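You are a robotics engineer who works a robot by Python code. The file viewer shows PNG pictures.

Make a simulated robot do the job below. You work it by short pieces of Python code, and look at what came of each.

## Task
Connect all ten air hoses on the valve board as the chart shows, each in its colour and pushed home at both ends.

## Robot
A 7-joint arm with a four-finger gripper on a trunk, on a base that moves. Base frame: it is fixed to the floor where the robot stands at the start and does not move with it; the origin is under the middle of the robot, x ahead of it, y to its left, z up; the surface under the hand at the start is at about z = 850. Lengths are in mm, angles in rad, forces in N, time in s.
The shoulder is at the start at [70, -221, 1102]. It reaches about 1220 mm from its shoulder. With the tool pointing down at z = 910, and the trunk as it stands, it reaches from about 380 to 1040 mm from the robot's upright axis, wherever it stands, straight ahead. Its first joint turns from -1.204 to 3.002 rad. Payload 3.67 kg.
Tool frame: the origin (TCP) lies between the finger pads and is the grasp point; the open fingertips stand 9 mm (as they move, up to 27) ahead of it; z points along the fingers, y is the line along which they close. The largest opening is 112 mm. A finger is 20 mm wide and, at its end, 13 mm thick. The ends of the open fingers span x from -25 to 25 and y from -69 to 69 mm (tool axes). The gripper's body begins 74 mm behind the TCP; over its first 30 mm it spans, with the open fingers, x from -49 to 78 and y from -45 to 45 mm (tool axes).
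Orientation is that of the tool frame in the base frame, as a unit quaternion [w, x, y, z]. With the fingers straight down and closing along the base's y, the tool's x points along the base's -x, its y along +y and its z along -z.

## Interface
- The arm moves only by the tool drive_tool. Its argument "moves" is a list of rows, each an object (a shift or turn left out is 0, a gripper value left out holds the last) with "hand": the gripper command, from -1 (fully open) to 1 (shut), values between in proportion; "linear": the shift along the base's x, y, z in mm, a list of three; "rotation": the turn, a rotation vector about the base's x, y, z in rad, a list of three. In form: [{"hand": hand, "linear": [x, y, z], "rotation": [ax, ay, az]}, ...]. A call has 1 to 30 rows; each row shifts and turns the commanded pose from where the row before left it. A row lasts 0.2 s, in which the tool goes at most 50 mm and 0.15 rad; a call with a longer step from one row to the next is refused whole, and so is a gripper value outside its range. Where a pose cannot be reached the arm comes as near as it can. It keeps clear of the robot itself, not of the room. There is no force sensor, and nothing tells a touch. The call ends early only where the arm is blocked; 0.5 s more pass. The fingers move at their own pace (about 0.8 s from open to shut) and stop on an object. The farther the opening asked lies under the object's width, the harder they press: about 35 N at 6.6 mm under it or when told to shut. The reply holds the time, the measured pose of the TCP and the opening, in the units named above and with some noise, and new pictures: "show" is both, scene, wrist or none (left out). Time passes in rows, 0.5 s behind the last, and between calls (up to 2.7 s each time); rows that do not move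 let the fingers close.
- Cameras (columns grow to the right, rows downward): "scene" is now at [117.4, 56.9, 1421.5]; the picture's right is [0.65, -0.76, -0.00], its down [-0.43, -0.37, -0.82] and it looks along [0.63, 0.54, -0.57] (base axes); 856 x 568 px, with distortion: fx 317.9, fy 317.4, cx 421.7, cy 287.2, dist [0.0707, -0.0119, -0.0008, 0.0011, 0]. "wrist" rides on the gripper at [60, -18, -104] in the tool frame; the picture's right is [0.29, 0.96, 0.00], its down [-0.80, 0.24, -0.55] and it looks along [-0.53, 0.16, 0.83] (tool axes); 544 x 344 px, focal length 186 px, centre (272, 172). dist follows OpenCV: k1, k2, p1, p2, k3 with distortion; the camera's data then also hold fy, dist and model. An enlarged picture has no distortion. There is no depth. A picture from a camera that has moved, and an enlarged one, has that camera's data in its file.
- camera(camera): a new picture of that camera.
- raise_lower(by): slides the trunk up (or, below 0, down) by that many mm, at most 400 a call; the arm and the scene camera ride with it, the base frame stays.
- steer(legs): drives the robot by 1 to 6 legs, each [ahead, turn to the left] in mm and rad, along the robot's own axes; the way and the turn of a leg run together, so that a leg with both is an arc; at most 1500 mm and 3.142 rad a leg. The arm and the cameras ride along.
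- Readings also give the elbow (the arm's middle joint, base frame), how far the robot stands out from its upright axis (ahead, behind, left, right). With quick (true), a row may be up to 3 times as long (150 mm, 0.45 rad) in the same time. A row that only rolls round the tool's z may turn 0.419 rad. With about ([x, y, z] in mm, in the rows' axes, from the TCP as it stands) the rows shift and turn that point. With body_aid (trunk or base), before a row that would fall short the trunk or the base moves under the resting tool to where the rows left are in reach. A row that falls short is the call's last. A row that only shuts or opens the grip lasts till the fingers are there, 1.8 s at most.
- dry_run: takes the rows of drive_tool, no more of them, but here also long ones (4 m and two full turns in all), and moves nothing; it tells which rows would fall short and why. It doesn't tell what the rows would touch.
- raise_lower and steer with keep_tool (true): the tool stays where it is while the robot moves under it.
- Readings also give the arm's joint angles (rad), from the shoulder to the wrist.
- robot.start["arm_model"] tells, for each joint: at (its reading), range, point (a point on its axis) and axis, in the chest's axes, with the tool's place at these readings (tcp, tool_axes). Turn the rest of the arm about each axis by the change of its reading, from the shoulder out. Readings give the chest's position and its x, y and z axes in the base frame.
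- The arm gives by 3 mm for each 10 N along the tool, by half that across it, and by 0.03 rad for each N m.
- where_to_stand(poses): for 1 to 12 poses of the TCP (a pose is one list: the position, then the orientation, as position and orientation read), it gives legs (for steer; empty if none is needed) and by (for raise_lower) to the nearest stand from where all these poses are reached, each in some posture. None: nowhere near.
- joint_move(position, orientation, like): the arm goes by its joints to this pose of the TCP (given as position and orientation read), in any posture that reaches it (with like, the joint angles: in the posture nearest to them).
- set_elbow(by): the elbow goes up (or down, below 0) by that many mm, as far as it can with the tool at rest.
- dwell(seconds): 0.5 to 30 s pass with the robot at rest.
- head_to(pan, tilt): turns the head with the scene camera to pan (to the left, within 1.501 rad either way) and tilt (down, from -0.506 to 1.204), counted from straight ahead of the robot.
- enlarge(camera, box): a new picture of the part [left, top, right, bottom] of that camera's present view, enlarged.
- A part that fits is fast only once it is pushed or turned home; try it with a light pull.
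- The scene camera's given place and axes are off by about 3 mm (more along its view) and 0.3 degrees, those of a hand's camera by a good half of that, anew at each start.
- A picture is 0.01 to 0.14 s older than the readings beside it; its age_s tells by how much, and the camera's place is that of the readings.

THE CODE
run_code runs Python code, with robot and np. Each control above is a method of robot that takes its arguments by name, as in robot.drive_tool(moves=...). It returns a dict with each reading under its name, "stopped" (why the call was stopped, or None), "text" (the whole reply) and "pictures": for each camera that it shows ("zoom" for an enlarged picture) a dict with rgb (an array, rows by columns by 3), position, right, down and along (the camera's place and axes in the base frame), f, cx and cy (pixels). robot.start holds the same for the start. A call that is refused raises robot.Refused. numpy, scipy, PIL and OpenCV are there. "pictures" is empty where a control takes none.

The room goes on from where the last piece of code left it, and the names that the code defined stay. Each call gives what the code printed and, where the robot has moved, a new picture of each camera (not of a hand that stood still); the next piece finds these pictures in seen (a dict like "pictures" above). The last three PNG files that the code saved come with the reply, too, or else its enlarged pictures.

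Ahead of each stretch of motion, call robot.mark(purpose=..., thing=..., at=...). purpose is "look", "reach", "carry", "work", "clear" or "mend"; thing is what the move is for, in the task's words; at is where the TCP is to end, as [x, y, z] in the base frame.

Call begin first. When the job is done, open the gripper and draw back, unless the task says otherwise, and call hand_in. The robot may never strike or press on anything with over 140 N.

Request:
begin()

```text
The code runs in /workdir/runs/start0.
time: 0.0
position: [703.8, 1.4, 1020.6]
orientation: [0.0, -0.001, 1.0, 0.001]
finger_gap: 112.0
joint angles: [2.169, 0.428, 1.079, 1.78, 2.075, 1.279, -2.0]
elbow: [483.2, -409.3, 1362.0]
trunk travel left (down, up): [-550.0, 290.0]
robot x, y, heading: [3.8, -1.4, 0.002]
stands out: [763.0, 280.0, 300.0, 497.0]
chest position: [0.1, -0.1, 1102.9]
chest axes: [[1.0, 0.0, -0.0002], [0.0, 1.0, 0.0003], [0.0002, -0.0003, 1.0]]
head pan, tilt: [0.707, 0.604]
at 0 s; pictures: scene, wrist
```

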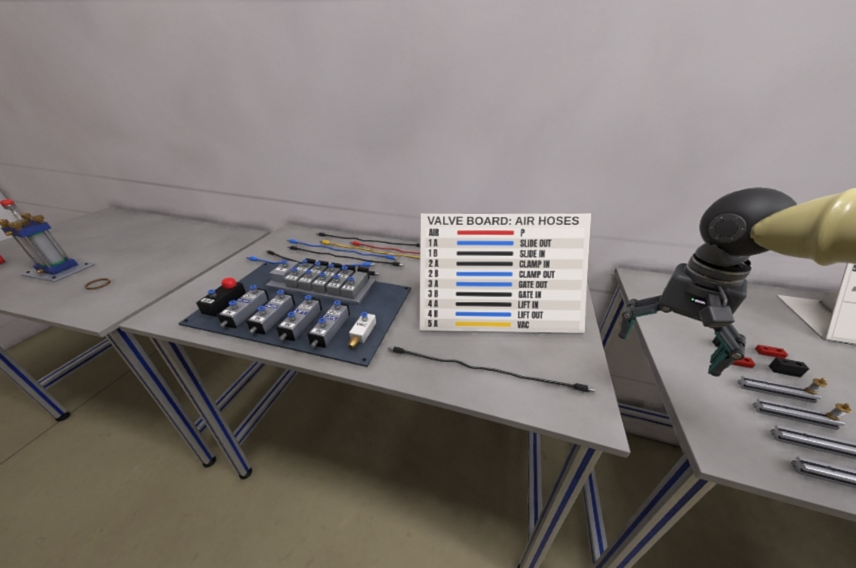

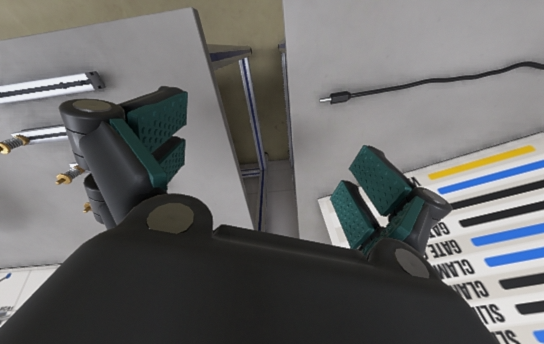

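```python
import pprint
print({k:(v if k not in('pictures',) else None) for k,v in robot.start.items()})
from PIL import Image
def save(p,name,s=1):
    im=Image.fromarray(p['rgb'])
    if s!=1: im=im.resize((int(im.width*s),int(im.height*s)),Image.LANCZOS)
    im.save(name)
r=robot.enlarge(camera='scene',box=[400,200,610,345]); save(r['pictures']['zoom'],'a.png')
r=robot.enlarge(camera='scene',box=[170,220,430,380]); save(r['pictures']['zoom'],'b.png')
print({k:v for k,v in r['pictures']['zoom'].items() if k!='rgb'}, r['pictures']['zoom']['rgb'].shape)
print({k:v for k,v in robot.start['pictures']['scene'].items() if k!='rgb'})
print({k:v for k,v in robot.start['pictures']['wrist'].items() if k!='rgb'})
```

```text
{'stopped': None, 'text': 'time: 0.0\nposition: [703.8, 1.4, 1020.6]\norientation: [0.0, -0.001, 1.0, 0.001]\nfinger_gap: 112.0\njoint angles: [2.169, 0.428, 1.079, 1.78, 2.075, 1.279, -2.0]\nelbow: [483.2, -409.3, 1362.0]\ntrunk travel left (down, up): [-550.0, 290.0]\nrobot x, y, heading: [3.8, -1.4, 0.002]\nstands out: [763.0, 280.0, 300.0, 497.0]\nchest position: [0.1, -0.1, 1102.9]\nchest axes: [[1.0, 0.0, -0.0002], [0.0, 1.0, 0.0003], [0.0002, -0.0003, 1.0]]\nhead pan, tilt: [0.707, 0.604]', 'time': 0.0, 'position': [703.8, 1.4, 1020.6], 'orientation': [0.0, -0.001, 1.0, 0.001], 'finger_gap': 112.0, 'joint angles': [2.169, 0.428, 1.079, 1.78, 2.075, 1.279, -2.0], 'elbow': [483.2, -409.3, 1362.0], 'trunk travel left (down, up)': [-550.0, 290.0], 'robot x, y, heading': [3.8, -1.4, 0.002], 'stands out': [763.0, 280.0, 300.0, 497.0], 'chest position': [0.1, -0.1, 1102.9], 'chest axes': [[1.0, 0.0, -0.0002], [0.0, 1.0, 0.0003], [0.0002, -0.0003, 1.0]], 'head pan, tilt': [0.707, 0.604], 'pictures': None, 'arm_model': {'at': [2.16875, 0.42761, 1.07949, 1.78093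, 2.07467, 1.27898, -2.00067], 'range': [[-1.15192, 2.96706], [-0.40143, 2.56563], [-2.56563, 2.56563], [0.03491, 2.51327], [-2.86234, 2.86234], [-2.00713, 2.00713], [-3.00197, 3.00197]], 'point': [[69.8, -135.8, 0.1], [69.8, -221.2, 0.2], [187.1, -285.8, 80.1], [481.6, -407.4, 259.9], [574.0, -282.3, 232.7], [704.1, 2.0, 139.0], [704.1, 2.0, 84.0]], 'axis': [[0.0, -1.0, 0.0003], [0.563, -0.0002, -0.8264], [0.752, -0.4145, 0.5125], [-0.3347, 0.4296, 0.8387], [0.3985, 0.8711, -0.2871], [-0.9094, 0.416, -0.0003], [0.0004, 0.0003, -1.0]], 'slides': [False, False, False, False, False, False, False], 'tcp': [704.2, 2.1, -82.5], 'tool_axes': [[-1.0, -0.0009, -0.0004], [-0.0009, 1.0, 0.0003], [0.0004, 0.0003, -1.0]]}}
{'position': array([ 117.4,   56.9, 1421.5]), 'right': array([ 6.500e-01, -7.599e-01, -4.000e-04]), 'down': array([-0.4313, -0.3685, -0.8235]), 'along': array([ 0.6257,  0.5355, -0.5673]), 'f': 1082.0, 'cx': 827.6, 'cy': 241.0, 'age_s': 0.092} (569, 856, 3)
{'position': array([ 117.4,   56.9, 1421.5]), 'right': array([ 6.500e-01, -7.599e-01, -4.000e-04]), 'down': array([-0.4313, -0.3685, -0.8235]), 'along': array([ 0.6257,  0.5355, -0.5673]), 'f': 317.9, 'cx': 421.7, 'cy': 287.2, 'fy': 317.4, 'dist': array([ 0.0707, -0.0119, -0.0008,  0.0011,  0.    ]), 'model': 'radial', 'age_s': 0.092}
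{'position': array([ 645.2,  -16.7, 1123. ]), 'right': array([-2.897e-01,  9.570e-01,  8.000e-04]), 'down': array([0.7964, 0.2406, 0.5548]), 'along': array([ 0.5308,  0.1615, -0.8319]), 'f': 185.7, 'cx': 272.0, 'cy': 172.0, 'age_s': 0.101}
at 0 s; pictures: a.png, b.png
```

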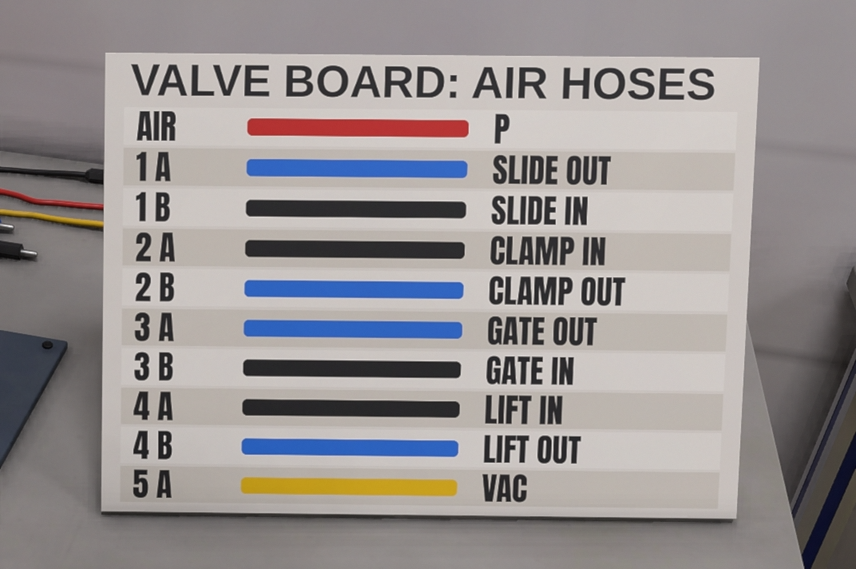

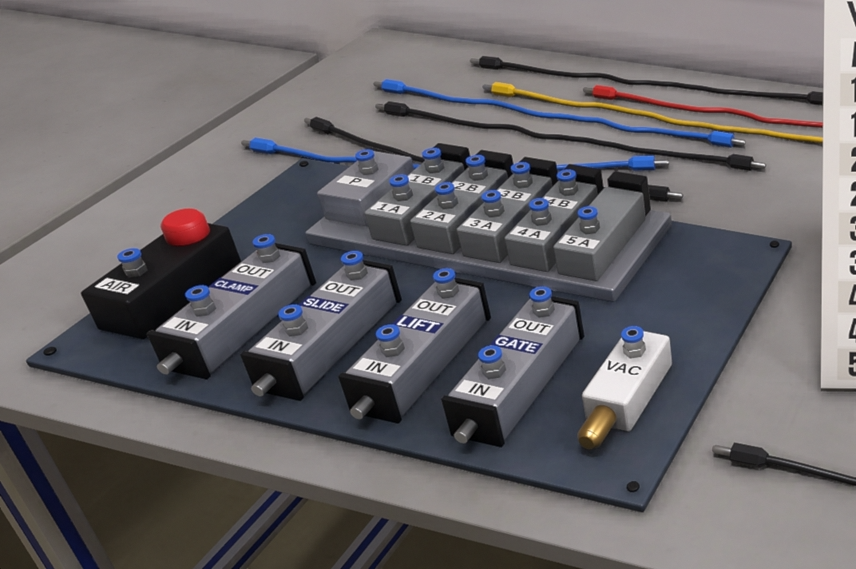

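```python
import cv2
def ray(p,u,v):
    if 'dist' in p and p['dist'] is not None:
        K=np.array([[p['f'],0,p['cx']],[0,p.get('fy',p['f']),p['cy']],[0,0,1]])
        q=cv2.undistortPoints(np.array([[[u,v]]],float),K,np.array(p['dist'],float))[0,0]
        x,y=q
    else:
        x=(u-p['cx'])/p['f']; y=(v-p['cy'])/p.get('fy',p['f'])
    d=np.array(p['right'])*x+np.array(p['down'])*y+np.array(p['along'])
    return np.array(p['position'],float),d/np.linalg.norm(d)
def onz(p,u,v,z):
    o,d=ray(p,u,v); return o+d*(z-o[2])/d[2]
def proj(p,X):
    X=np.array(X,float)-p['position']
    x=X@p['right']/(X@p['along']); y=X@p['down']/(X@p['along'])
    if 'dist' in p:
        k1,k2,p1,p2,k3=p['dist']; r2=x*x+y*y; c=1+k1*r2+k2*r2*r2+k3*r2**3
        x,y=x*c+2*p1*x*y+p2*(r2+2*x*x), y*c+p1*(r2+2*y*y)+2*p2*x*y
    return np.array([p['cx']+p['f']*x,p['cy']+p.get('fy',p['f'])*y])
def tri(rays):
    A=np.zeros((3,3));b=np.zeros(3)
    for o,d in rays:
        M=np.eye(3)-np.outer(d,d);A+=M;b+=M@o
    X=np.linalg.solve(A,b)
    return X,[float(np.linalg.norm(np.cross(X-o,d))) for o,d in rays]
np.set_printoptions(precision=1,suppress=True,linewidth=160)
S0=robot.start['pictures']['scene']
for n,(u,v) in dict(tFL=(120,326),tFR=(629,452),tBL=(289,222),bFL=(179,323),bFR=(367,366),bBR=(411,288),bBL=(263,262),chBL=(419,330),chBR=(585,333),h1=(390,349),h2=(595,390),hb=(318,234),hbl=(247,257),t2=(697,475),t2b=(616,269),t0=(115,331)).items():
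    print(n,onz(S0,u,v,850))
Z0=r['pictures']['zoom']
r=robot.enlarge(camera='scene',box=[235,215,425,300]); save(r['pictures']['zoom'],'a.png');Z1=r['pictures']['zoom']
r=robot.enlarge(camera='scene',box=[375,315,615,415]); save(r['pictures']['zoom'],'b.png');Z2=r['pictures']['zoom']
r=robot.enlarge(camera='wrist',box=[300,60,400,130]); save(r['pictures']['zoom'],'c.png');Z3=r['pictures']['zoom']
```

```text
tFL [ 105.6 1074.   850. ]
tFR [594.5 -15.5 850. ]
tBL [ 752.9 1374.5  850. ]
bFL [202.7 975.8 850. ]
bFR [419.9 483.  850. ]
bBR [722.4 619.2 850. ]
bBL [ 503.5 1122.7  850. ]
chBL [591.  471.7 850. ]
chBR [862.3 140.9 850. ]
h1 [492.5 480.9 850. ]
h2 [693.6  67.7 850. ]
hb [ 764.1 1175.6  850. ]
hbl [ 484.7 1198.8  850. ]
t2 [ 626.1 -105.1  850. ]
t2b [1253.3  170.   850. ]
t0 [  92.8 1059.8  850. ]
at 0 s; pictures: a.png, b.png, c.png
```

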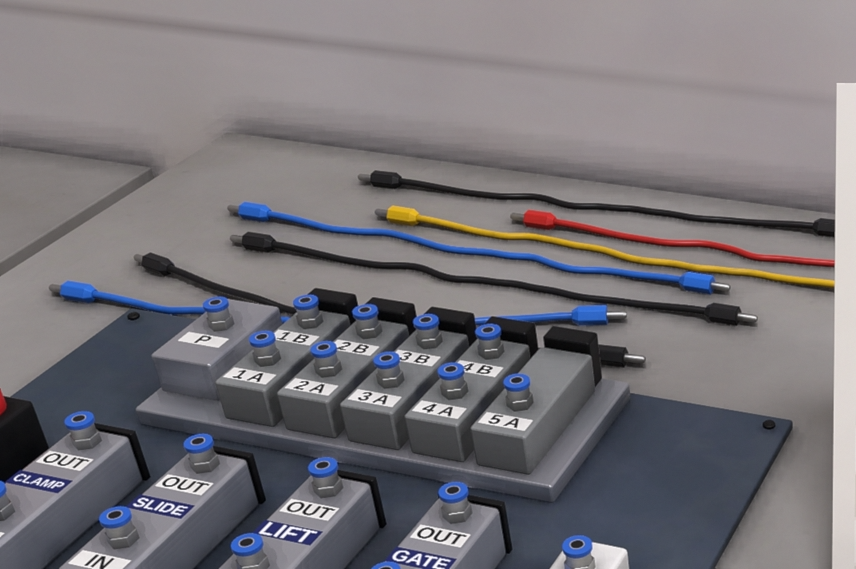

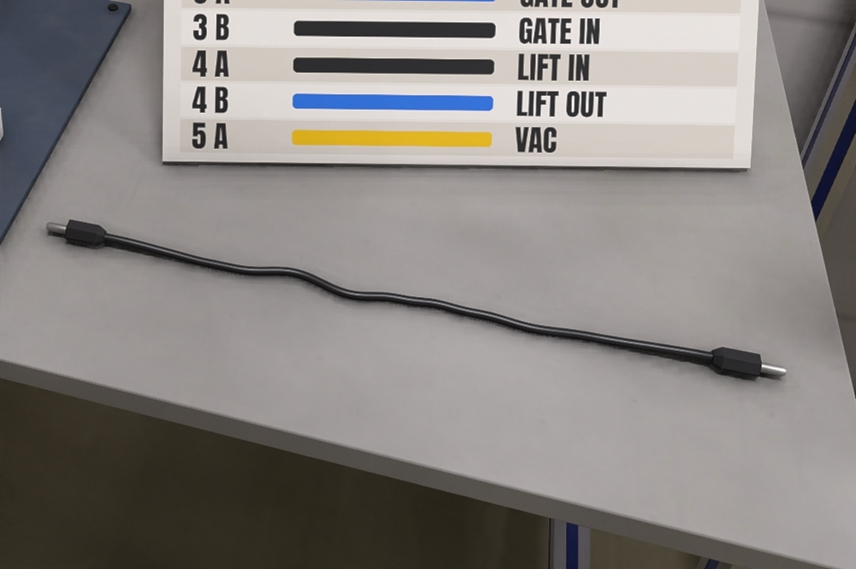

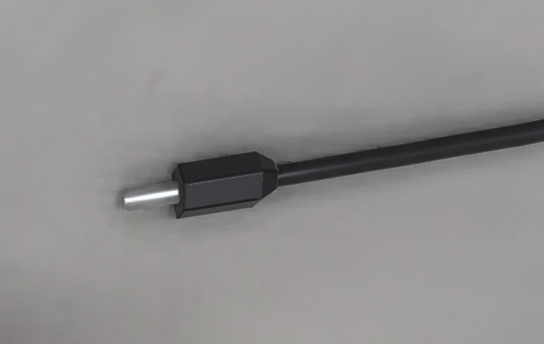

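```python
r=robot.enlarge(camera='scene',box=[0,170,210,310]); save(r['pictures']['zoom'],'a.png')
r=robot.enlarge(camera='scene',box=[600,250,856,500]); save(r['pictures']['zoom'],'b.png')
r=robot.enlarge(camera='wrist',box=[0,220,130,310]); save(r['pictures']['zoom'],'c.png')
```

```text
at 0 s; pictures: a.png, b.png, c.png
```

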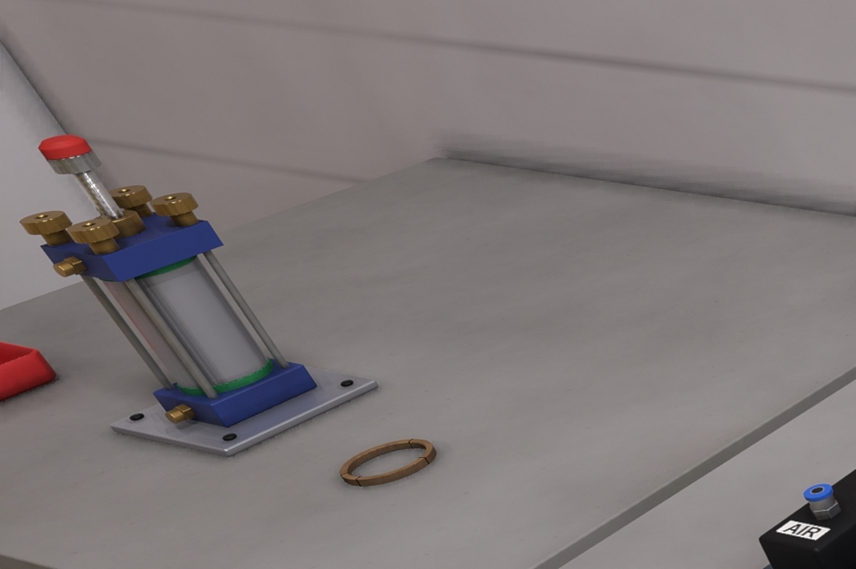

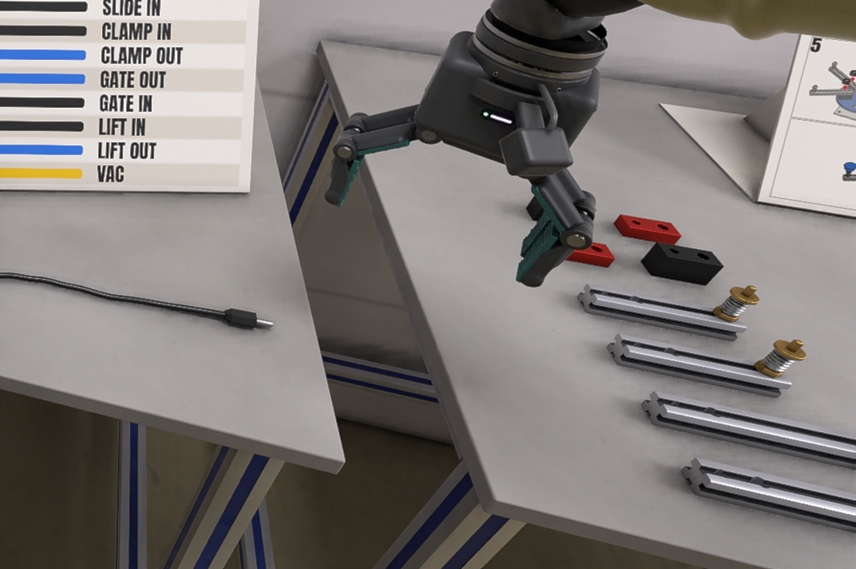

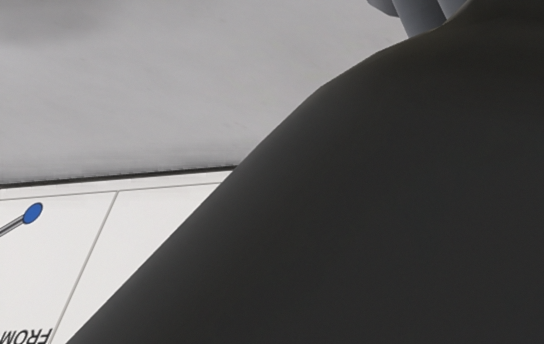

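```python
BL=onz(S0,419,330,850);BR=onz(S0,585,333,850);W=np.linalg.norm(BL-BR)
for z in [1050,1080,1100,1120,1140,1160]:
    a=onz(S0,421,214,z);b=onz(S0,590,213,z);print(z,a,b,np.linalg.norm(a-b),W)
print('left table',onz(S0,0,295,850),onz(S0,115,331,850),onz(S0,62,272,850))
AM=robot.start['arm_model']
print(robot.where_to_stand(poses=[[400,800,910,0,0,1,0],[750,1150,870,0,0,1,0]])['text'])
```

```text
1050 [ 827.9  667.7 1050. ] [1155.4  278.7 1050. ] 508.5246698405862 427.8964238353431
1080 [ 770.5  618.4 1080. ] [1071.6  260.8 1080. ] 467.4594205937016 427.8964238353431
1100 [ 732.3  585.5 1100. ] [1015.7  248.9 1100. ] 440.08258776244537 427.8964238353431
1120 [ 694.   552.6 1120. ] [ 959.8  236.9 1120. ] 412.7057549311892 427.8964238353431
1140 [ 655.8  519.8 1140. ] [ 903.9  225.  1140. ] 385.32892209993264 427.8964238353431
1160 [ 617.5  486.9 1160. ] [ 848.  213. 1160.] 357.95208926867645 427.8964238353431
left table [ -63.9 1483.   850. ] [  92.8 1059.8  850. ] [  65.7 1523.9  850. ]
legs: [[0.0, 0.951], [645.2, 0.0], [0.0, -0.428]]
by: 100.0
at 0 s; pictures: scene, wrist
```

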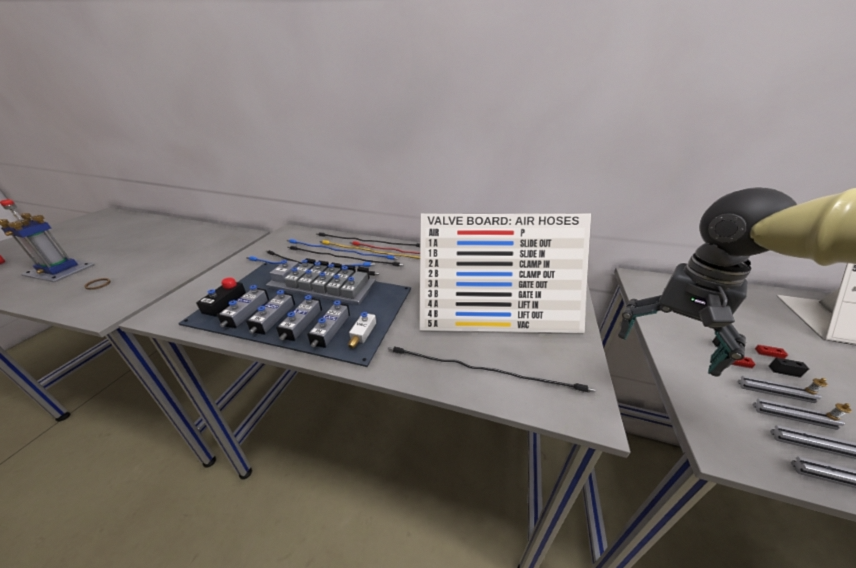

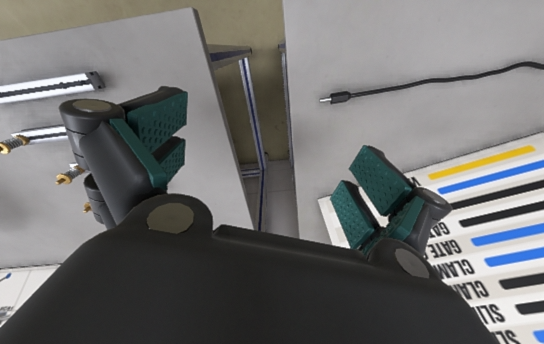

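```python
V0={}
def zoom(cam,box,name=None):
    r=robot.enlarge(camera=cam,box=[int(b) for b in box]); p=r['pictures']['zoom']
    if name: save(p,name)
    return p
V0['a']=zoom('scene',[190,255,332,350]);V0['b']=zoom('scene',[255,245,397,340]);V0['c']=zoom('scene',[255,270,397,365])
V0['d']=zoom('scene',[240,220,382,315]);V0['e']=zoom('scene',[330,220,472,315])
V0['g']=zoom('scene',[610,255,790,385],'a.png')
V0['w1']=zoom('wrist',[40,70,260,260],'b.png')
V0['w2']=zoom('wrist',[290,130,490,290],'c.png')
```

```text
at 0 s; pictures: a.png, b.png, c.png
```

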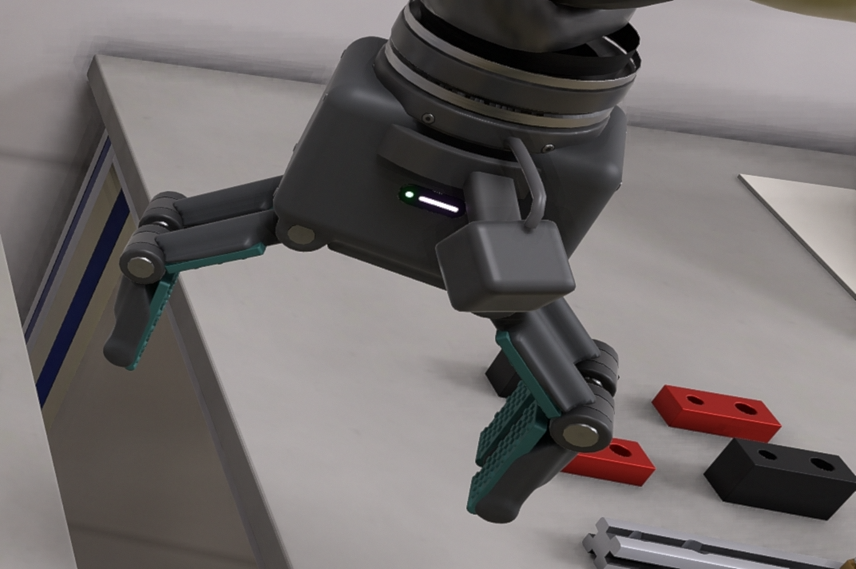

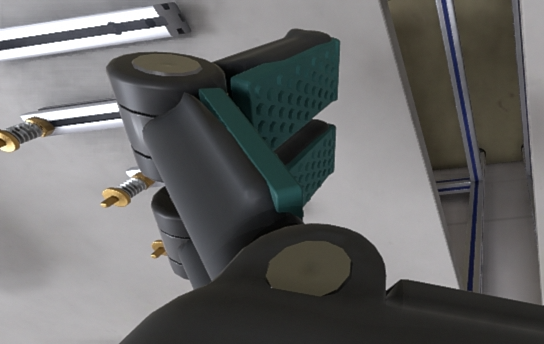

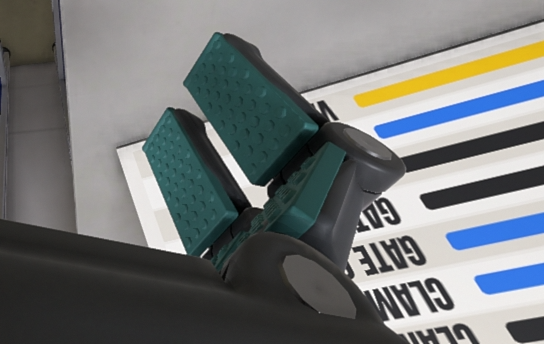

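```python
robot.mark(purpose='reach',thing='valve board',at=[530,940,1200])
r=robot.raise_lower(by=180); print(r['text'])
r=robot.steer(legs=[[0,1.743],[660,0],[0,-1.323]]); print(r['text'])
r=robot.head_to(pan=-0.1,tilt=0.85); print(r['text'])
```

```text
time: 2.8
position: [704.5, 0.9, 1198.9]
orientation: [0.0, -0.001, 1.0, 0.001]
finger_gap: 112.0
joint angles: [2.169, 0.429, 1.082, 1.78, 2.075, 1.283, -2.002]
elbow: [479.6, -410.2, 1539.6]
trunk travel left (down, up): [-730.0, 110.0]
robot x, y, heading: [3.8, -1.4, 0.002]
stands out: [763.0, 280.0, 300.0, 498.0]
chest position: [1.2, 1.1, 1280.1]
chest axes: [[1.0, 0.0, -0.0002], [0.0, 1.0, 0.0005], [0.0002, -0.0005, 1.0]]
head pan, tilt: [0.707, 0.604]
time: 14.2
position: [539.5, 910.1, 1199.4]
orientation: [-0.001, -0.204, 0.979, 0.001]
finger_gap: 112.0
joint angles: [2.168, 0.428, 1.084, 1.778, 2.075, 1.285, -2.0]
elbow: [499.6, 446.7, 1539.0]
trunk travel left (down, up): [-727.0, 113.0]
robot x, y, heading: [-108.2, 627.3, 0.409]
stands out: [763.0, 280.0, 300.0, 496.0]
chest position: [-105.7, 627.6, 1279.0]
chest axes: [[0.9171, 0.3987, -0.0003], [-0.3987, 0.9171, -0.0001], [0.0003, 0.0002, 1.0]]
head pan, tilt: [0.707, 0.604]
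time: 15.7
position: [539.5, 910.0, 1199.5]
orientation: [-0.001, -0.204, 0.979, 0.001]
finger_gap: 112.0
joint angles: [2.168, 0.428, 1.084, 1.778, 2.075, 1.285, -2.0]
elbow: [499.6, 446.7, 1539.0]
trunk travel left (down, up): [-727.0, 113.0]
robot x, y, heading: [-108.1, 627.3, 0.409]
stands out: [763.0, 280.0, 300.0, 497.0]
chest position: [-105.6, 627.2, 1279.0]
chest axes: [[0.9167, 0.3995, -0.0002], [-0.3995, 0.9167, 0.0003], [0.0003, -0.0002, 1.0]]
head pan, tilt: [-0.101, 0.848]
at 16 s; pictures: scene, wrist
```

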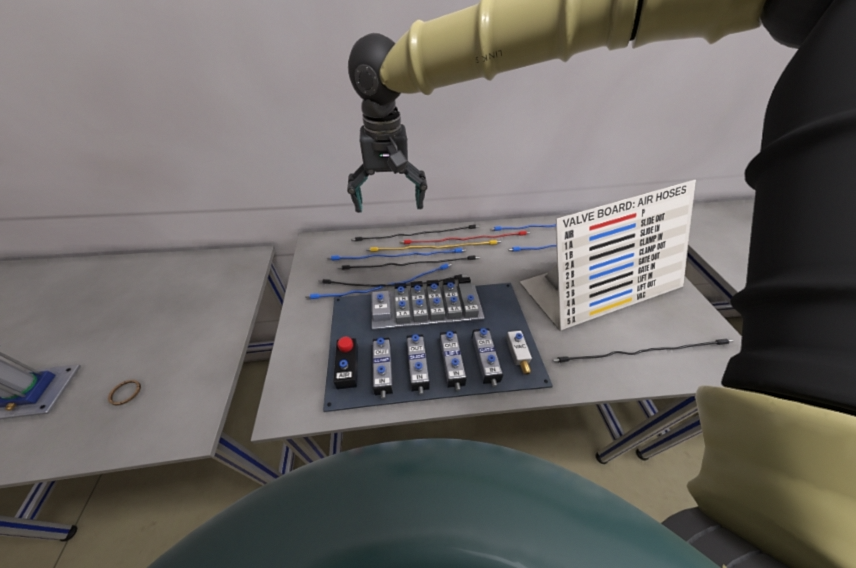

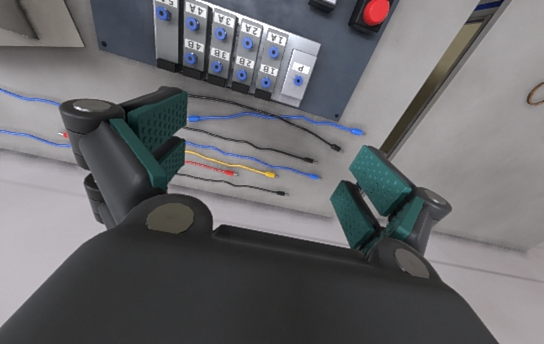

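```python
S1=seen['scene'];W1=seen['wrist']
V1={}
V1['a']=zoom('scene',[325,310,467,405],'a.png');V1['b']=zoom('scene',[410,305,552,400],'b.png');V1['c']=zoom('scene',[355,255,497,350],'c.png')
print({k:v for k,v in S1.items() if k!='rgb'})
```

```text
{'position': array([  14.4,  670.3, 1578.2]), 'right': array([ 0.3, -1. , -0. ]), 'down': array([-0.7, -0.2, -0.7]), 'along': array([ 0.6,  0.2, -0.8]), 'f': 317.9, 'cx': 421.7, 'cy': 287.2, 'fy': 317.4, 'dist': array([ 0.1, -0. , -0. ,  0. ,  0. ]), 'model': 'radial', 'age_s': 0.083}
at 16 s; pictures: a.png, b.png, c.png
```

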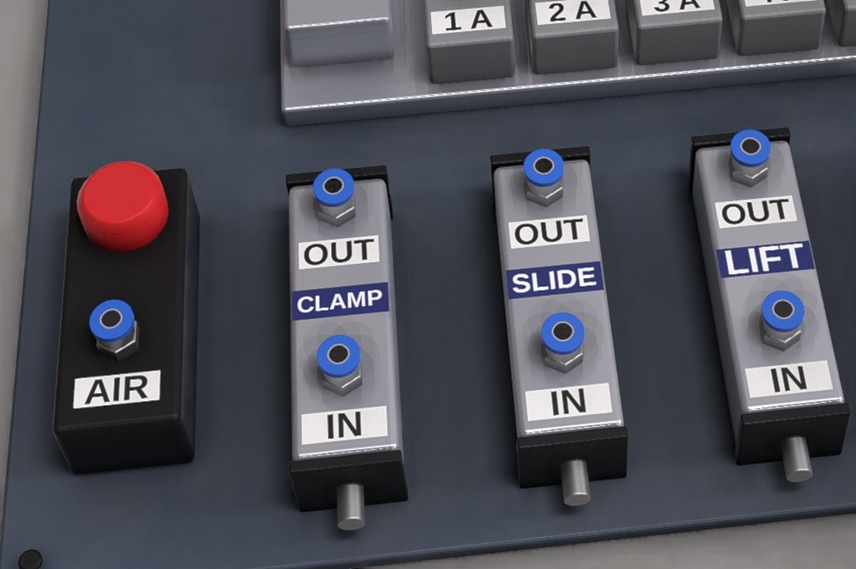

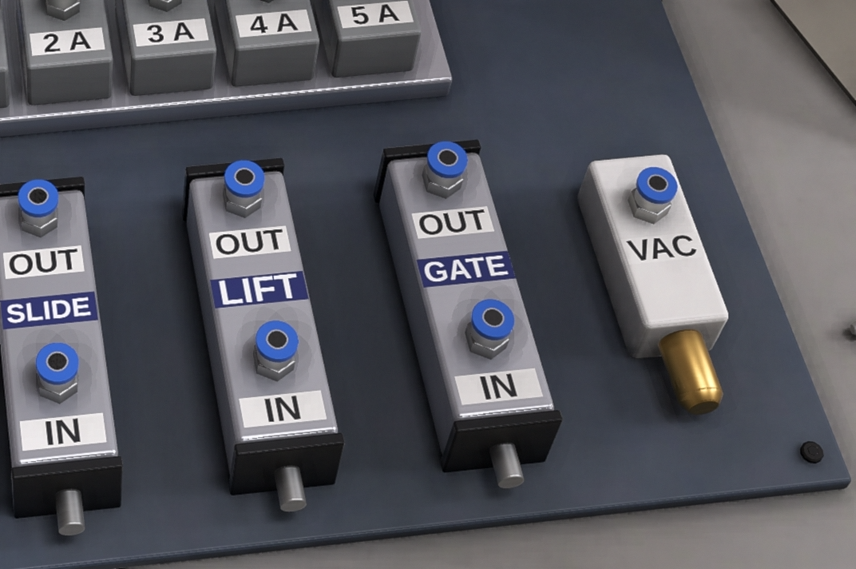

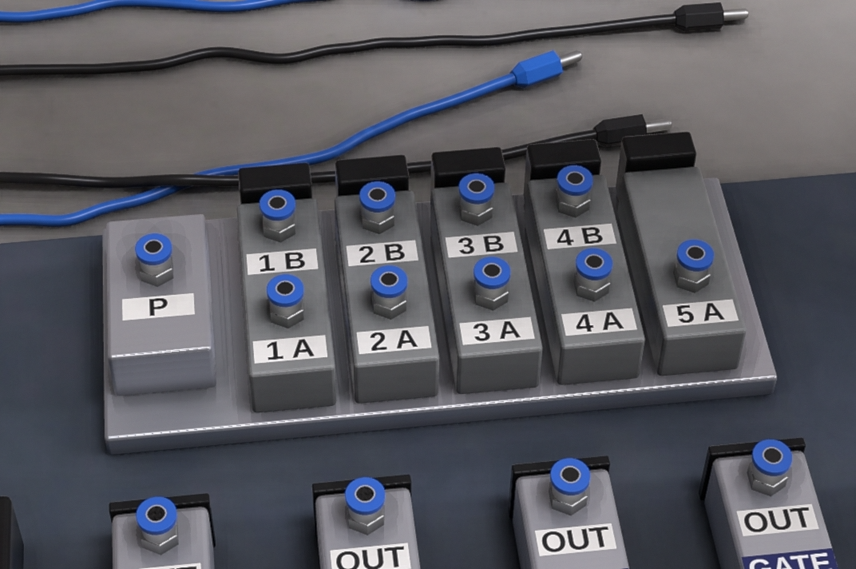

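```python
V1['d']=zoom('scene',[295,215,437,310],'a.png');V1['e']=zoom('scene',[425,205,567,300],'b.png');V1['w']=zoom('wrist',[140,0,330,120],'c.png')
V1['f']=zoom('scene',[520,305,662,400])
```

```text
at 16 s; pictures: a.png, b.png, c.png
```

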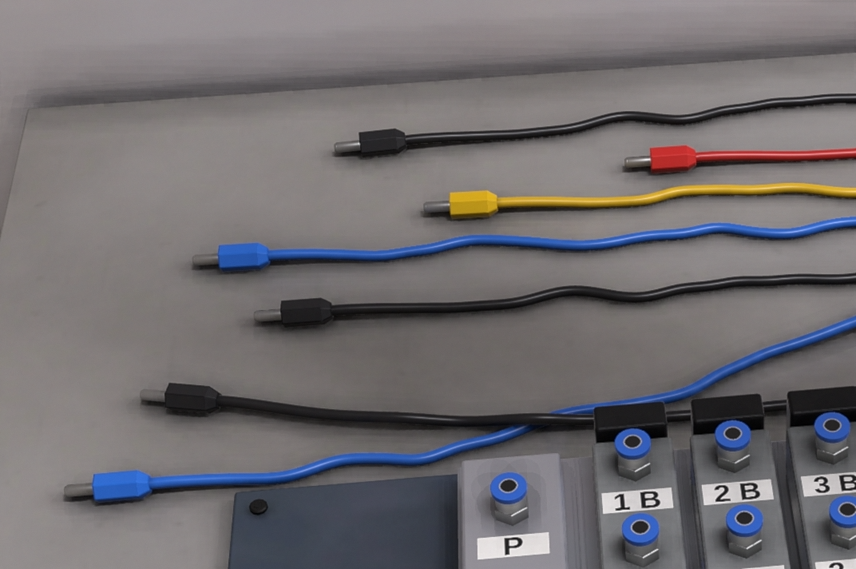

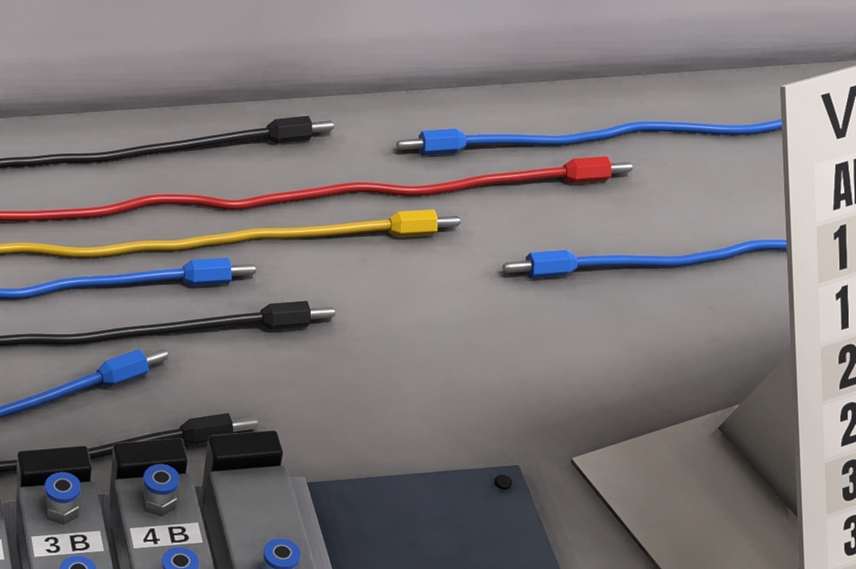

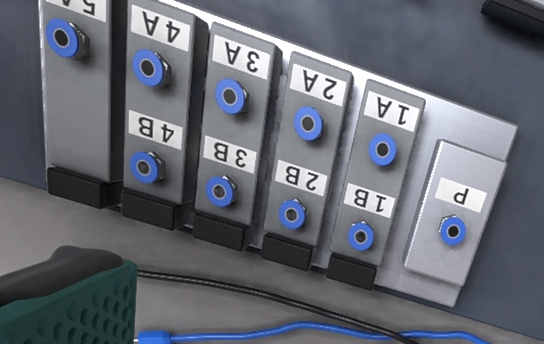

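```python
from scipy import ndimage as ndi
def holes(p,minA=30):
    im=p['rgb'].astype(float); R,G,B=im[...,0],im[...,1],im[...,2]
    m=(B>R*1.5+15)&(B>110)
    lab,n=ndi.label(m); out=[]
    for i,sl in enumerate(ndi.find_objects(lab)):
        mm=lab[sl]==i+1
        f=ndi.binary_fill_holes(mm); h=f&~mm
        l2,n2=ndi.label(h)
        if n2==0: continue
        a=ndi.sum(h,l2,range(1,n2+1)); k=np.argmax(a)
        if a[k]<minA or a[k]<0.12*f.sum(): continue
        yy,xx=np.nonzero(l2==k+1)
        w=mm.shape[1]
        out.append((xx.mean()+sl[1].start,yy.mean()+sl[0].start,a[k],w,xx.max()-xx.min()+1))
    return out
for nm,p in [('V1a',V1['a']),('V1b',V1['b']),('V1c',V1['c']),('V1w',V1['w']),('V0a',V0['a']),('V0b',V0['b']),('V0c',V0['c'])]:
    print(nm,p['f'],p['cx'],p['cy'])
    for h in holes(p): print('  ',np.array(h),onz(p,h[0],h[1],915))
```

```text
V1a 1917.9 581.8 -137.3
   [750.2 145.7 284.   41.   21. ] [444.6 736.5 915. ]
   [543.2 165.1 284.   41.   21. ] [410.  813.9 915. ]
   [332.8 185.2 294.   41.   21. ] [375.3 891.3 915. ]
   [782.7 308.7 345.   43.   23. ] [377.1 706.2 915. ]
   [110.6 318.3 349.   46.   23. ] [295.  949.1 915. ]
   [562.4 330.8 349.   44.   22. ] [342.6 783.6 915. ]
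   [338.  353.5 358.   44.   23. ] [307.9 861.  915. ]
V1b 1913.2 76.2 -106.1
   [447.2 157.1 278.   40.   21. ] [479.1 659.2 915. ]
   [244.2 176.1 279.   41.   21. ] [444.6 736.5 915. ]
   [657.2 182.7 282.   40.   21. ] [493.  575.4 915. ]
   [ 37.7 195.6 288.   41.   21. ] [410.  813.9 915. ]
   [492.8 317.  333.   42.   22. ] [411.7 628.9 915. ]
   [276.6 338.8 343.   43.   22. ] [377.1 706.3 915. ]
   [ 56.9 360.9 347.   43.   23. ] [342.6 783.6 915. ]
V1c 1903.9 402.8 192.8
   [574.6 177.8 194.   36.   18. ] [603.3 775.2 915. ]
   [476.3 185.9 194.   36.   19. ] [584.4 817.6 915. ]
   [377. 194. 198.  37.  19.] [565.6 860.  915. ]
   [276.9 202.3 205.   37.   19. ] [546.6 902.4 915. ]
   [152.8 246.4 212.   37.   19. ] [504.6 946.7 915. ]
   [695.3 252.4 215.   37.   19. ] [576.1 712.1 915. ]
   [593.9 261.1 220.   37.   19. ] [557.2 754.5 915. ]
   [491.7 269.9 221.   37.   20. ] [538.3 796.8 915. ]
   [388.4 278.7 222.   38.   20. ] [519.3 839.3 915. ]
   [284.6 287.7 226.   38.   20. ] [500.4 881.7 915. ]
   [772.1 455.  275.   39.   21. ] [479.  659.1 915. ]
   [570. 474. 278.  40.  21.] [444.5 736.4 915. ]
   [364.6 493.3 287.   40.   21. ] [409.9 813.8 915. ]
   [155.7 513.2 290.   41.   21. ] [375.2 891.2 915. ]
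V1w 531.7 377.9 492.5
   [ 60.7  37.5 246.   32.   17. ] [570.3 704.7 915. ]
   [146.9  67.3 227.   30.   17. ] [551.2 747.2 915. ]
   [229.1  95.9 219.   30.   15. ] [532.2 789.7 915. ]
   [307.3 123.1 203.   28.   15. ] [513.2 832.1 915. ]
   [382.1 149.2 187.   27.   15. ] [494.3 874.6 915. ]
   [143.1 167.3 181.   28.   15. ] [597.3 767.9 915. ]
   [218.6 191.3 166.   27.   14. ] [578.3 810.3 915. ]
   [291.  214.4 150.   26.   13. ] [559.3 852.8 915. ]
   [452.9 230.8 141.   26.   13. ] [498.4 939.3 915. ]
   [360.3 236.5 144.   26.   13. ] [540.4 895.1 915. ]
V0a 1911.7 1372.0 192.7
   [670.6  34.5 102.   33.   16. ] [546.6 914.4 915. ]
   [748.6  47.3 103.   33.   16. ] [565.7 871.4 915. ]
   [828.3  60.5 106.   34.   16. ] [584.6 828.4 915. ]
   [613.7  82.5 109.   35.   17. ] [500.2 893.3 915. ]
   [694.2  96.3 117.   34.   17. ] [519.2 850.5 915. ]
   [776.8 110.3 118.   35.   17. ] [538.4 807.6 915. ]
   [374.3 189.4 141.   41.   19. ] [374.6 892.  915. ]
   [136.1 214.1 155.   42.   21. ] [293.8 955.8 915. ]
   [530.1 219.1 152.   40.   19. ] [409.4 814.3 915. ]
   [693.2 250.4 161.   40.   19. ] [444.1 736.4 915. ]
   [257.2 281.2 173.   43.   21. ] [307.1 861.7 915. ]
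   [421.4 315.4 186.   43.   20. ] [341.9 783.8 915. ]
   [593.8 351.5 202.   43.   21. ] [376.6 705.8 915. ]
   [774.8 389.1 218.   43.   21. ] [411.4 628.1 915. ]
V0b 1903.9 992.9 252.3
   [294.5  94.9  96.   33.   16. ] [546.6 914.2 915. ]
   [372.1 107.5 101.   34.   17. ] [565.7 871.3 915. ]
   [451.5 120.6 105.   33.   16. ] [584.7 828.3 915. ]
   [532.6 133.7 106.   33.   16. ] [603.8 785.6 915. ]
   [237.8 142.5 111.   35.   17. ] [500.2 893.3 915. ]
   [318.1 156.3 116.   34.   17. ] [519.3 850.3 915. ]
   [400.2 170.3 119.   36.   17. ] [538.3 807.5 915. ]
   [483.9 184.8 122.   35.   17. ] [557.3 764.6 915. ]
   [570.  199.3 131.   35.   17. ] [576.5 721.8 915. ]
   [154.7 278.6 149.   40.   19. ] [409.4 814.2 915. ]
   [317.  309.9 162.   40.   19. ] [444.1 736.2 915. ]
   [486.9 342.5 174.   40.   19. ] [478.8 658.5 915. ]
   [ 46.3 374.6 186.   43.   21. ] [341.9 783.7 915. ]
   [217.9 410.6 199.   42.   21. ] [376.6 705.7 915. ]
   [648.6 413.1 196.   40.   20. ] [492.6 567.4 915. ]
   [398.1 448.1 217.   42.   21. ] [411.3 628.  915. ]
V0c 1905.4 992.9 103.1
   [317.5   6.9 117.   35.   18. ] [519.3 850.5 915. ]
   [399.7  21.1 119.   35.   17. ] [538.3 807.4 915. ]
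   [483.6  35.5 124.   35.   18. ] [557.3 764.6 915. ]
   [569.6  50.  129.   36.   18. ] [576.5 721.9 915. ]
   [153.9 129.5 147.   40.   19. ] [409.4 814.2 915. ]
   [316.4 160.8 158.   39.   19. ] [444.1 736.2 915. ]
   [486.5 193.3 176.   39.   20. ] [478.8 658.5 915. ]
   [ 45.5 225.5 186.   43.   20. ] [341.9 783.7 915. ]
   [217.2 261.4 200.   42.   21. ] [376.6 705.8 915. ]
   [648.4 264.  199.   41.   20. ] [492.6 567.4 915. ]
   [397.6 299.  215.   43.   21. ] [411.4 628.  915. ]
at 16 s; pictures: none, as the robot has not moved
```

```python
guess={'AIR':(295,949),'CLAMP_OUT':(375,891),'SLIDE_OUT':(410,814),'LIFT_OUT':(444.6,736.5),'GATE_OUT':(479,659),'VAC':(493,575),
'CLAMP_IN':(308,861),'SLIDE_IN':(342.6,783.6),'LIFT_IN':(377,706),'GATE_IN':(411.7,629),
'P':(504.6,946.7),'1B':(546.6,902),'2B':(565.6,860),'3B':(584,817.6),'4B':(603,775),'1A':(500,882),'2A':(519,839),'3A':(538,797),'4A':(557,754.5),'5A':(576,712)}
obs={k:[] for k in guess}
for nm,p in [('V1',V1['a']),('V1',V1['b']),('V1',V1['c']),('W1',V1['w']),('V0',V0['a']),('V0',V0['b']),('V0',V0['c'])]:
    for h in holes(p):
        X=onz(p,h[0],h[1],915)
        k=min(guess,key=lambda k:np.hypot(*(X[:2]-guess[k])))
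        obs[k].append((nm,ray(p,h[0],h[1]),h[3]/p['f'],h[4]/p['f']))
FIT={}
for k in guess:
    d={}
    for o in obs[k]: d[o[0]]=o
    X,e=tri([o[1] for o in d.values()]); FIT[k]=X
    X2,e2=tri([d[n][1] for n in d if n!='W1']) if 'V0' in d else (X,0)
    o=d['V1']; print(k,X,np.array(e),list(d),X2)
TH=np.arctan2(*(FIT['GATE_IN']-FIT['CLAMP_IN'])[:2][::-1])+np.pi/2; print(TH)
N=np.array([np.cos(TH),np.sin(TH),0]);L=np.array([-np.sin(TH),np.cos(TH),0]);UP=np.array([0,0,1.]);F0=np.array([311,729,0.])
def T(X): X=np.array(X)-F0; return np.array([X@N,X@L,X[2]])
def B(t): return F0+t[0]*N+t[1]*L+t[2]*UP
for k in FIT: print(k,T(FIT[k]))
```

```text
AIR [292.4 946.8 920.2] [0.4 0.4] ['V1', 'V0'] [292.4 946.8 920.2]
CLAMP_OUT [374.4 890.8 915.9] [0.3 0.3] ['V1', 'V0'] [374.4 890.8 915.9]
SLIDE_OUT [409.4 813.7 915.5] [0.2 0.2] ['V1', 'V0'] [409.4 813.7 915.5]
LIFT_OUT [444.3 736.4 914.9] [0.2 0.2] ['V1', 'V0'] [444.3 736.4 914.9]
GATE_OUT [479.2 659.1 914.5] [0.1 0.1] ['V1', 'V0'] [479.2 659.1 914.5]
VAC [497.9 574.4 908. ] [0.1 0.1] ['V1', 'V0'] [497.9 574.4 908. ]
CLAMP_IN [307.2 860.7 915.8] [0.3 0.3] ['V1', 'V0'] [307.2 860.7 915.8]
SLIDE_IN [342.1 783.5 915.3] [0.3 0.3] ['V1', 'V0'] [342.1 783.5 915.3]
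LIFT_IN [377.  706.3 914.7] [0.2 0.2] ['V1', 'V0'] [377.  706.3 914.7]
GATE_IN [411.9 628.9 914.3] [0.2 0.2] ['V1', 'V0'] [411.9 628.9 914.3]
P [497.4 939.9 925.3] [2.5 2.5] ['V1', 'W1'] [497.4 939.9 925.3]
1B [538.2 896.5 925.8] [2.1 2.2 0.5] ['V1', 'W1', 'V0'] [539.3 899.3 923.9]
2B [556.9 855.  925.7] [2.  1.9 0.5] ['V1', 'W1', 'V0'] [558.2 857.5 923.7]
3B [575.6 813.4 925.4] [1.8 1.6 0.6] ['V1', 'W1', 'V0'] [577.1 815.7 923.4]
4B [594.3 772.  925.2] [1.7 1.3 0.6] ['V1', 'W1', 'V0'] [596.1 774.  923.1]
1A [493.1 876.4 925.3] [2.  2.3 0.6] ['V1', 'W1', 'V0'] [493.7 878.9 923.8]
2A [511.8 834.9 925.3] [1.8 2.  0.5] ['V1', 'W1', 'V0'] [512.6 837.1 923.6]
3A [530.6 793.3 925.1] [1.6 1.6 0.5] ['V1', 'W1', 'V0'] [531.6 795.3 923.3]
4A [549.3 751.7 924.9] [1.5 1.4 0.6] ['V1', 'W1', 'V0'] [550.5 753.4 923.1]
5A [568.1 710.1 924.7] [1.4 1.2 0.6] ['V1', 'W1', 'V0'] [569.4 711.6 922.9]
0.42435306502814907
AIR [ 72.7 206.2 920.2]
CLAMP_OUT [124.4 121.4 915.9]
SLIDE_OUT [124.5  36.7 915.5]
LIFT_OUT [124.5 -48.1 914.9]
GATE_OUT [ 124.6 -132.9  914.5]
VAC [ 106.7 -217.8  908. ]
CLAMP_IN [ 50.8 121.6 915.8]
SLIDE_IN [ 50.8  36.8 915.3]
LIFT_IN [ 50.8 -47.9 914.7]
GATE_IN [  50.8 -132.8  914.3]
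P [256.7 115.4 925.3]
1B [276.   59.1 925.8]
2B [275.9  13.6 925.7]
3B [275.9 -32.  925.4]
4B [275.9 -77.5 925.2]
1A [226.7  59.4 925.3]
2A [226.6  13.8 925.3]
3A [226.6 -31.8 925.1]
4A [226.5 -77.4 924.9]
5A [ 226.5 -123.1  924.7]
at 16 s; pictures: none, as the robot has not moved
```

```python
p=V1['d']
for n,(u,v) in dict(b1tip=(64,492),b1f=(94,489),b1r=(141,485),b1c=(151,484),k1tip=(140,397),k1c=(220,402),k2tip=(254,317),k2c=(331,311),b2tip=(192,262),b2c=(270,255),ytip=(423,209),yc=(498,203),rtip=(624,164),rc=(696,157),k3tip=(334,149),k3c=(406,140),tabBL=(28,108),boardBL=(235,492)).items():
    print(n,T(onz(p,u,v,857)))
p=V1['e']
for n,(u,v) in dict(k3tip=(334,126),k3c=(268,132),b4tip=(396,147),b4c=(466,140),rtip=(633,167),rc=(565,172),ytip=(461,221),yc=(389,225),b2tip=(256,270),b2c=(183,274),b3tip=(503,269),b3c=(577,262),k2tip=(335,313),k2c=(261,318),b1tip=(168,356),b1c=(99,377),k1tip=(258,424),k1c=(183,433),boardBR=(520,466),foot=(573,459),foot2=(737,404),tabB=(400,92)).items():
    print(n,T(onz(p,u,v,857)))
for n,(u,v) in dict(k4l=(553,360),k4r=(734,340),chBL=(560,330),chBR=(684,286),tFL=(251,441),bFL=(324,411),bFR=(552,387)).items(): print(n,T(onz(S1,u,v,852)))
print('chart top',T([715,571,1109]),T([990,243,1109]))
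print('robot',T([-108,627,0]))
im=Image.fromarray(V1['d']['rgb']).crop((50,360,250,520)).resize((1000,800),Image.LANCZOS);im.save('a.png')
im=Image.fromarray(V0['c']['rgb']).crop((340,100,720,400)).resize((1140,900),Image.LANCZOS);im.save('b.png')
save(V0['b'],'c.png')
```

```text
b1tip [335.5 339.3 857. ]
b1f [335.8 324.9 857. ]
b1r [335.8 302.3 857. ]
b1c [335.9 297.4 857. ]
k1tip [395.5 308.6 857. ]
k1c [387.3 267.6 857. ]
k2tip [447.2 254.  857. ]
k2c [447.1 213.5 857. ]
b2tip [493.9 290.3 857. ]
b2c [494.6 248.2 857. ]
ytip [522.8 164.9 857. ]
yc [523.  122.9 857. ]
rtip [548.3  50.2 857. ]
rc [549.7   8.5 857. ]
k3tip [580.6 216.2 857. ]
k3c [583.9 174.8 857. ]
tabBL [638.8 397.5 857. ]
boardBL [326.  256.1 857. ]
k3tip [ 605.  -244.3  857. ]
k3c [ 603.8 -203.4  857. ]
b4tip [ 581.  -276.5  857. ]
b4c [ 582.7 -319.9  857. ]
rtip [ 546.7 -411.   857. ]
rc [ 546.8 -369.6  857. ]
ytip [ 510.9 -296.5  857. ]
yc [ 512.2 -254.5  857. ]
b2tip [ 483.2 -170.8  857. ]
b2c [ 484.6 -129.6  857. ]
b3tip [ 468.3 -308.6  857. ]
b3c [ 469.2 -351.7  857. ]
k2tip [ 443.9 -206.7  857. ]
k2c [ 444.6 -165.5  857. ]
b1tip [ 421.3 -109.8  857. ]
b1c [409.8 -70.6 857. ]
k1tip [ 366.5 -147.5  857. ]
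k1c [ 364.6 -107.6  857. ]
boardBR [ 322.4 -274.   857. ]
foot [ 324.  -302.3  857. ]
foot2 [ 352.1 -400.   857. ]
tabB [ 633.3 -292.5  857. ]
k4l [  61.7 -302.   852. ]
k4r [  72.7 -767.6  852. ]
chBL [ 145.7 -354.9  852. ]
chBR [ 257.  -766.8  852. ]
tFL [-45.2 399.6 852. ]
bFL [ -2.5 256.  852. ]
bFR [  -5.5 -272.2  852. ]
chart top [ 303.1 -310.3 1109. ] [ 418.7 -722.5 1109. ]
robot [-423.8   79.6    0. ]
at 16 s; pictures: a.png, b.png, c.png
```

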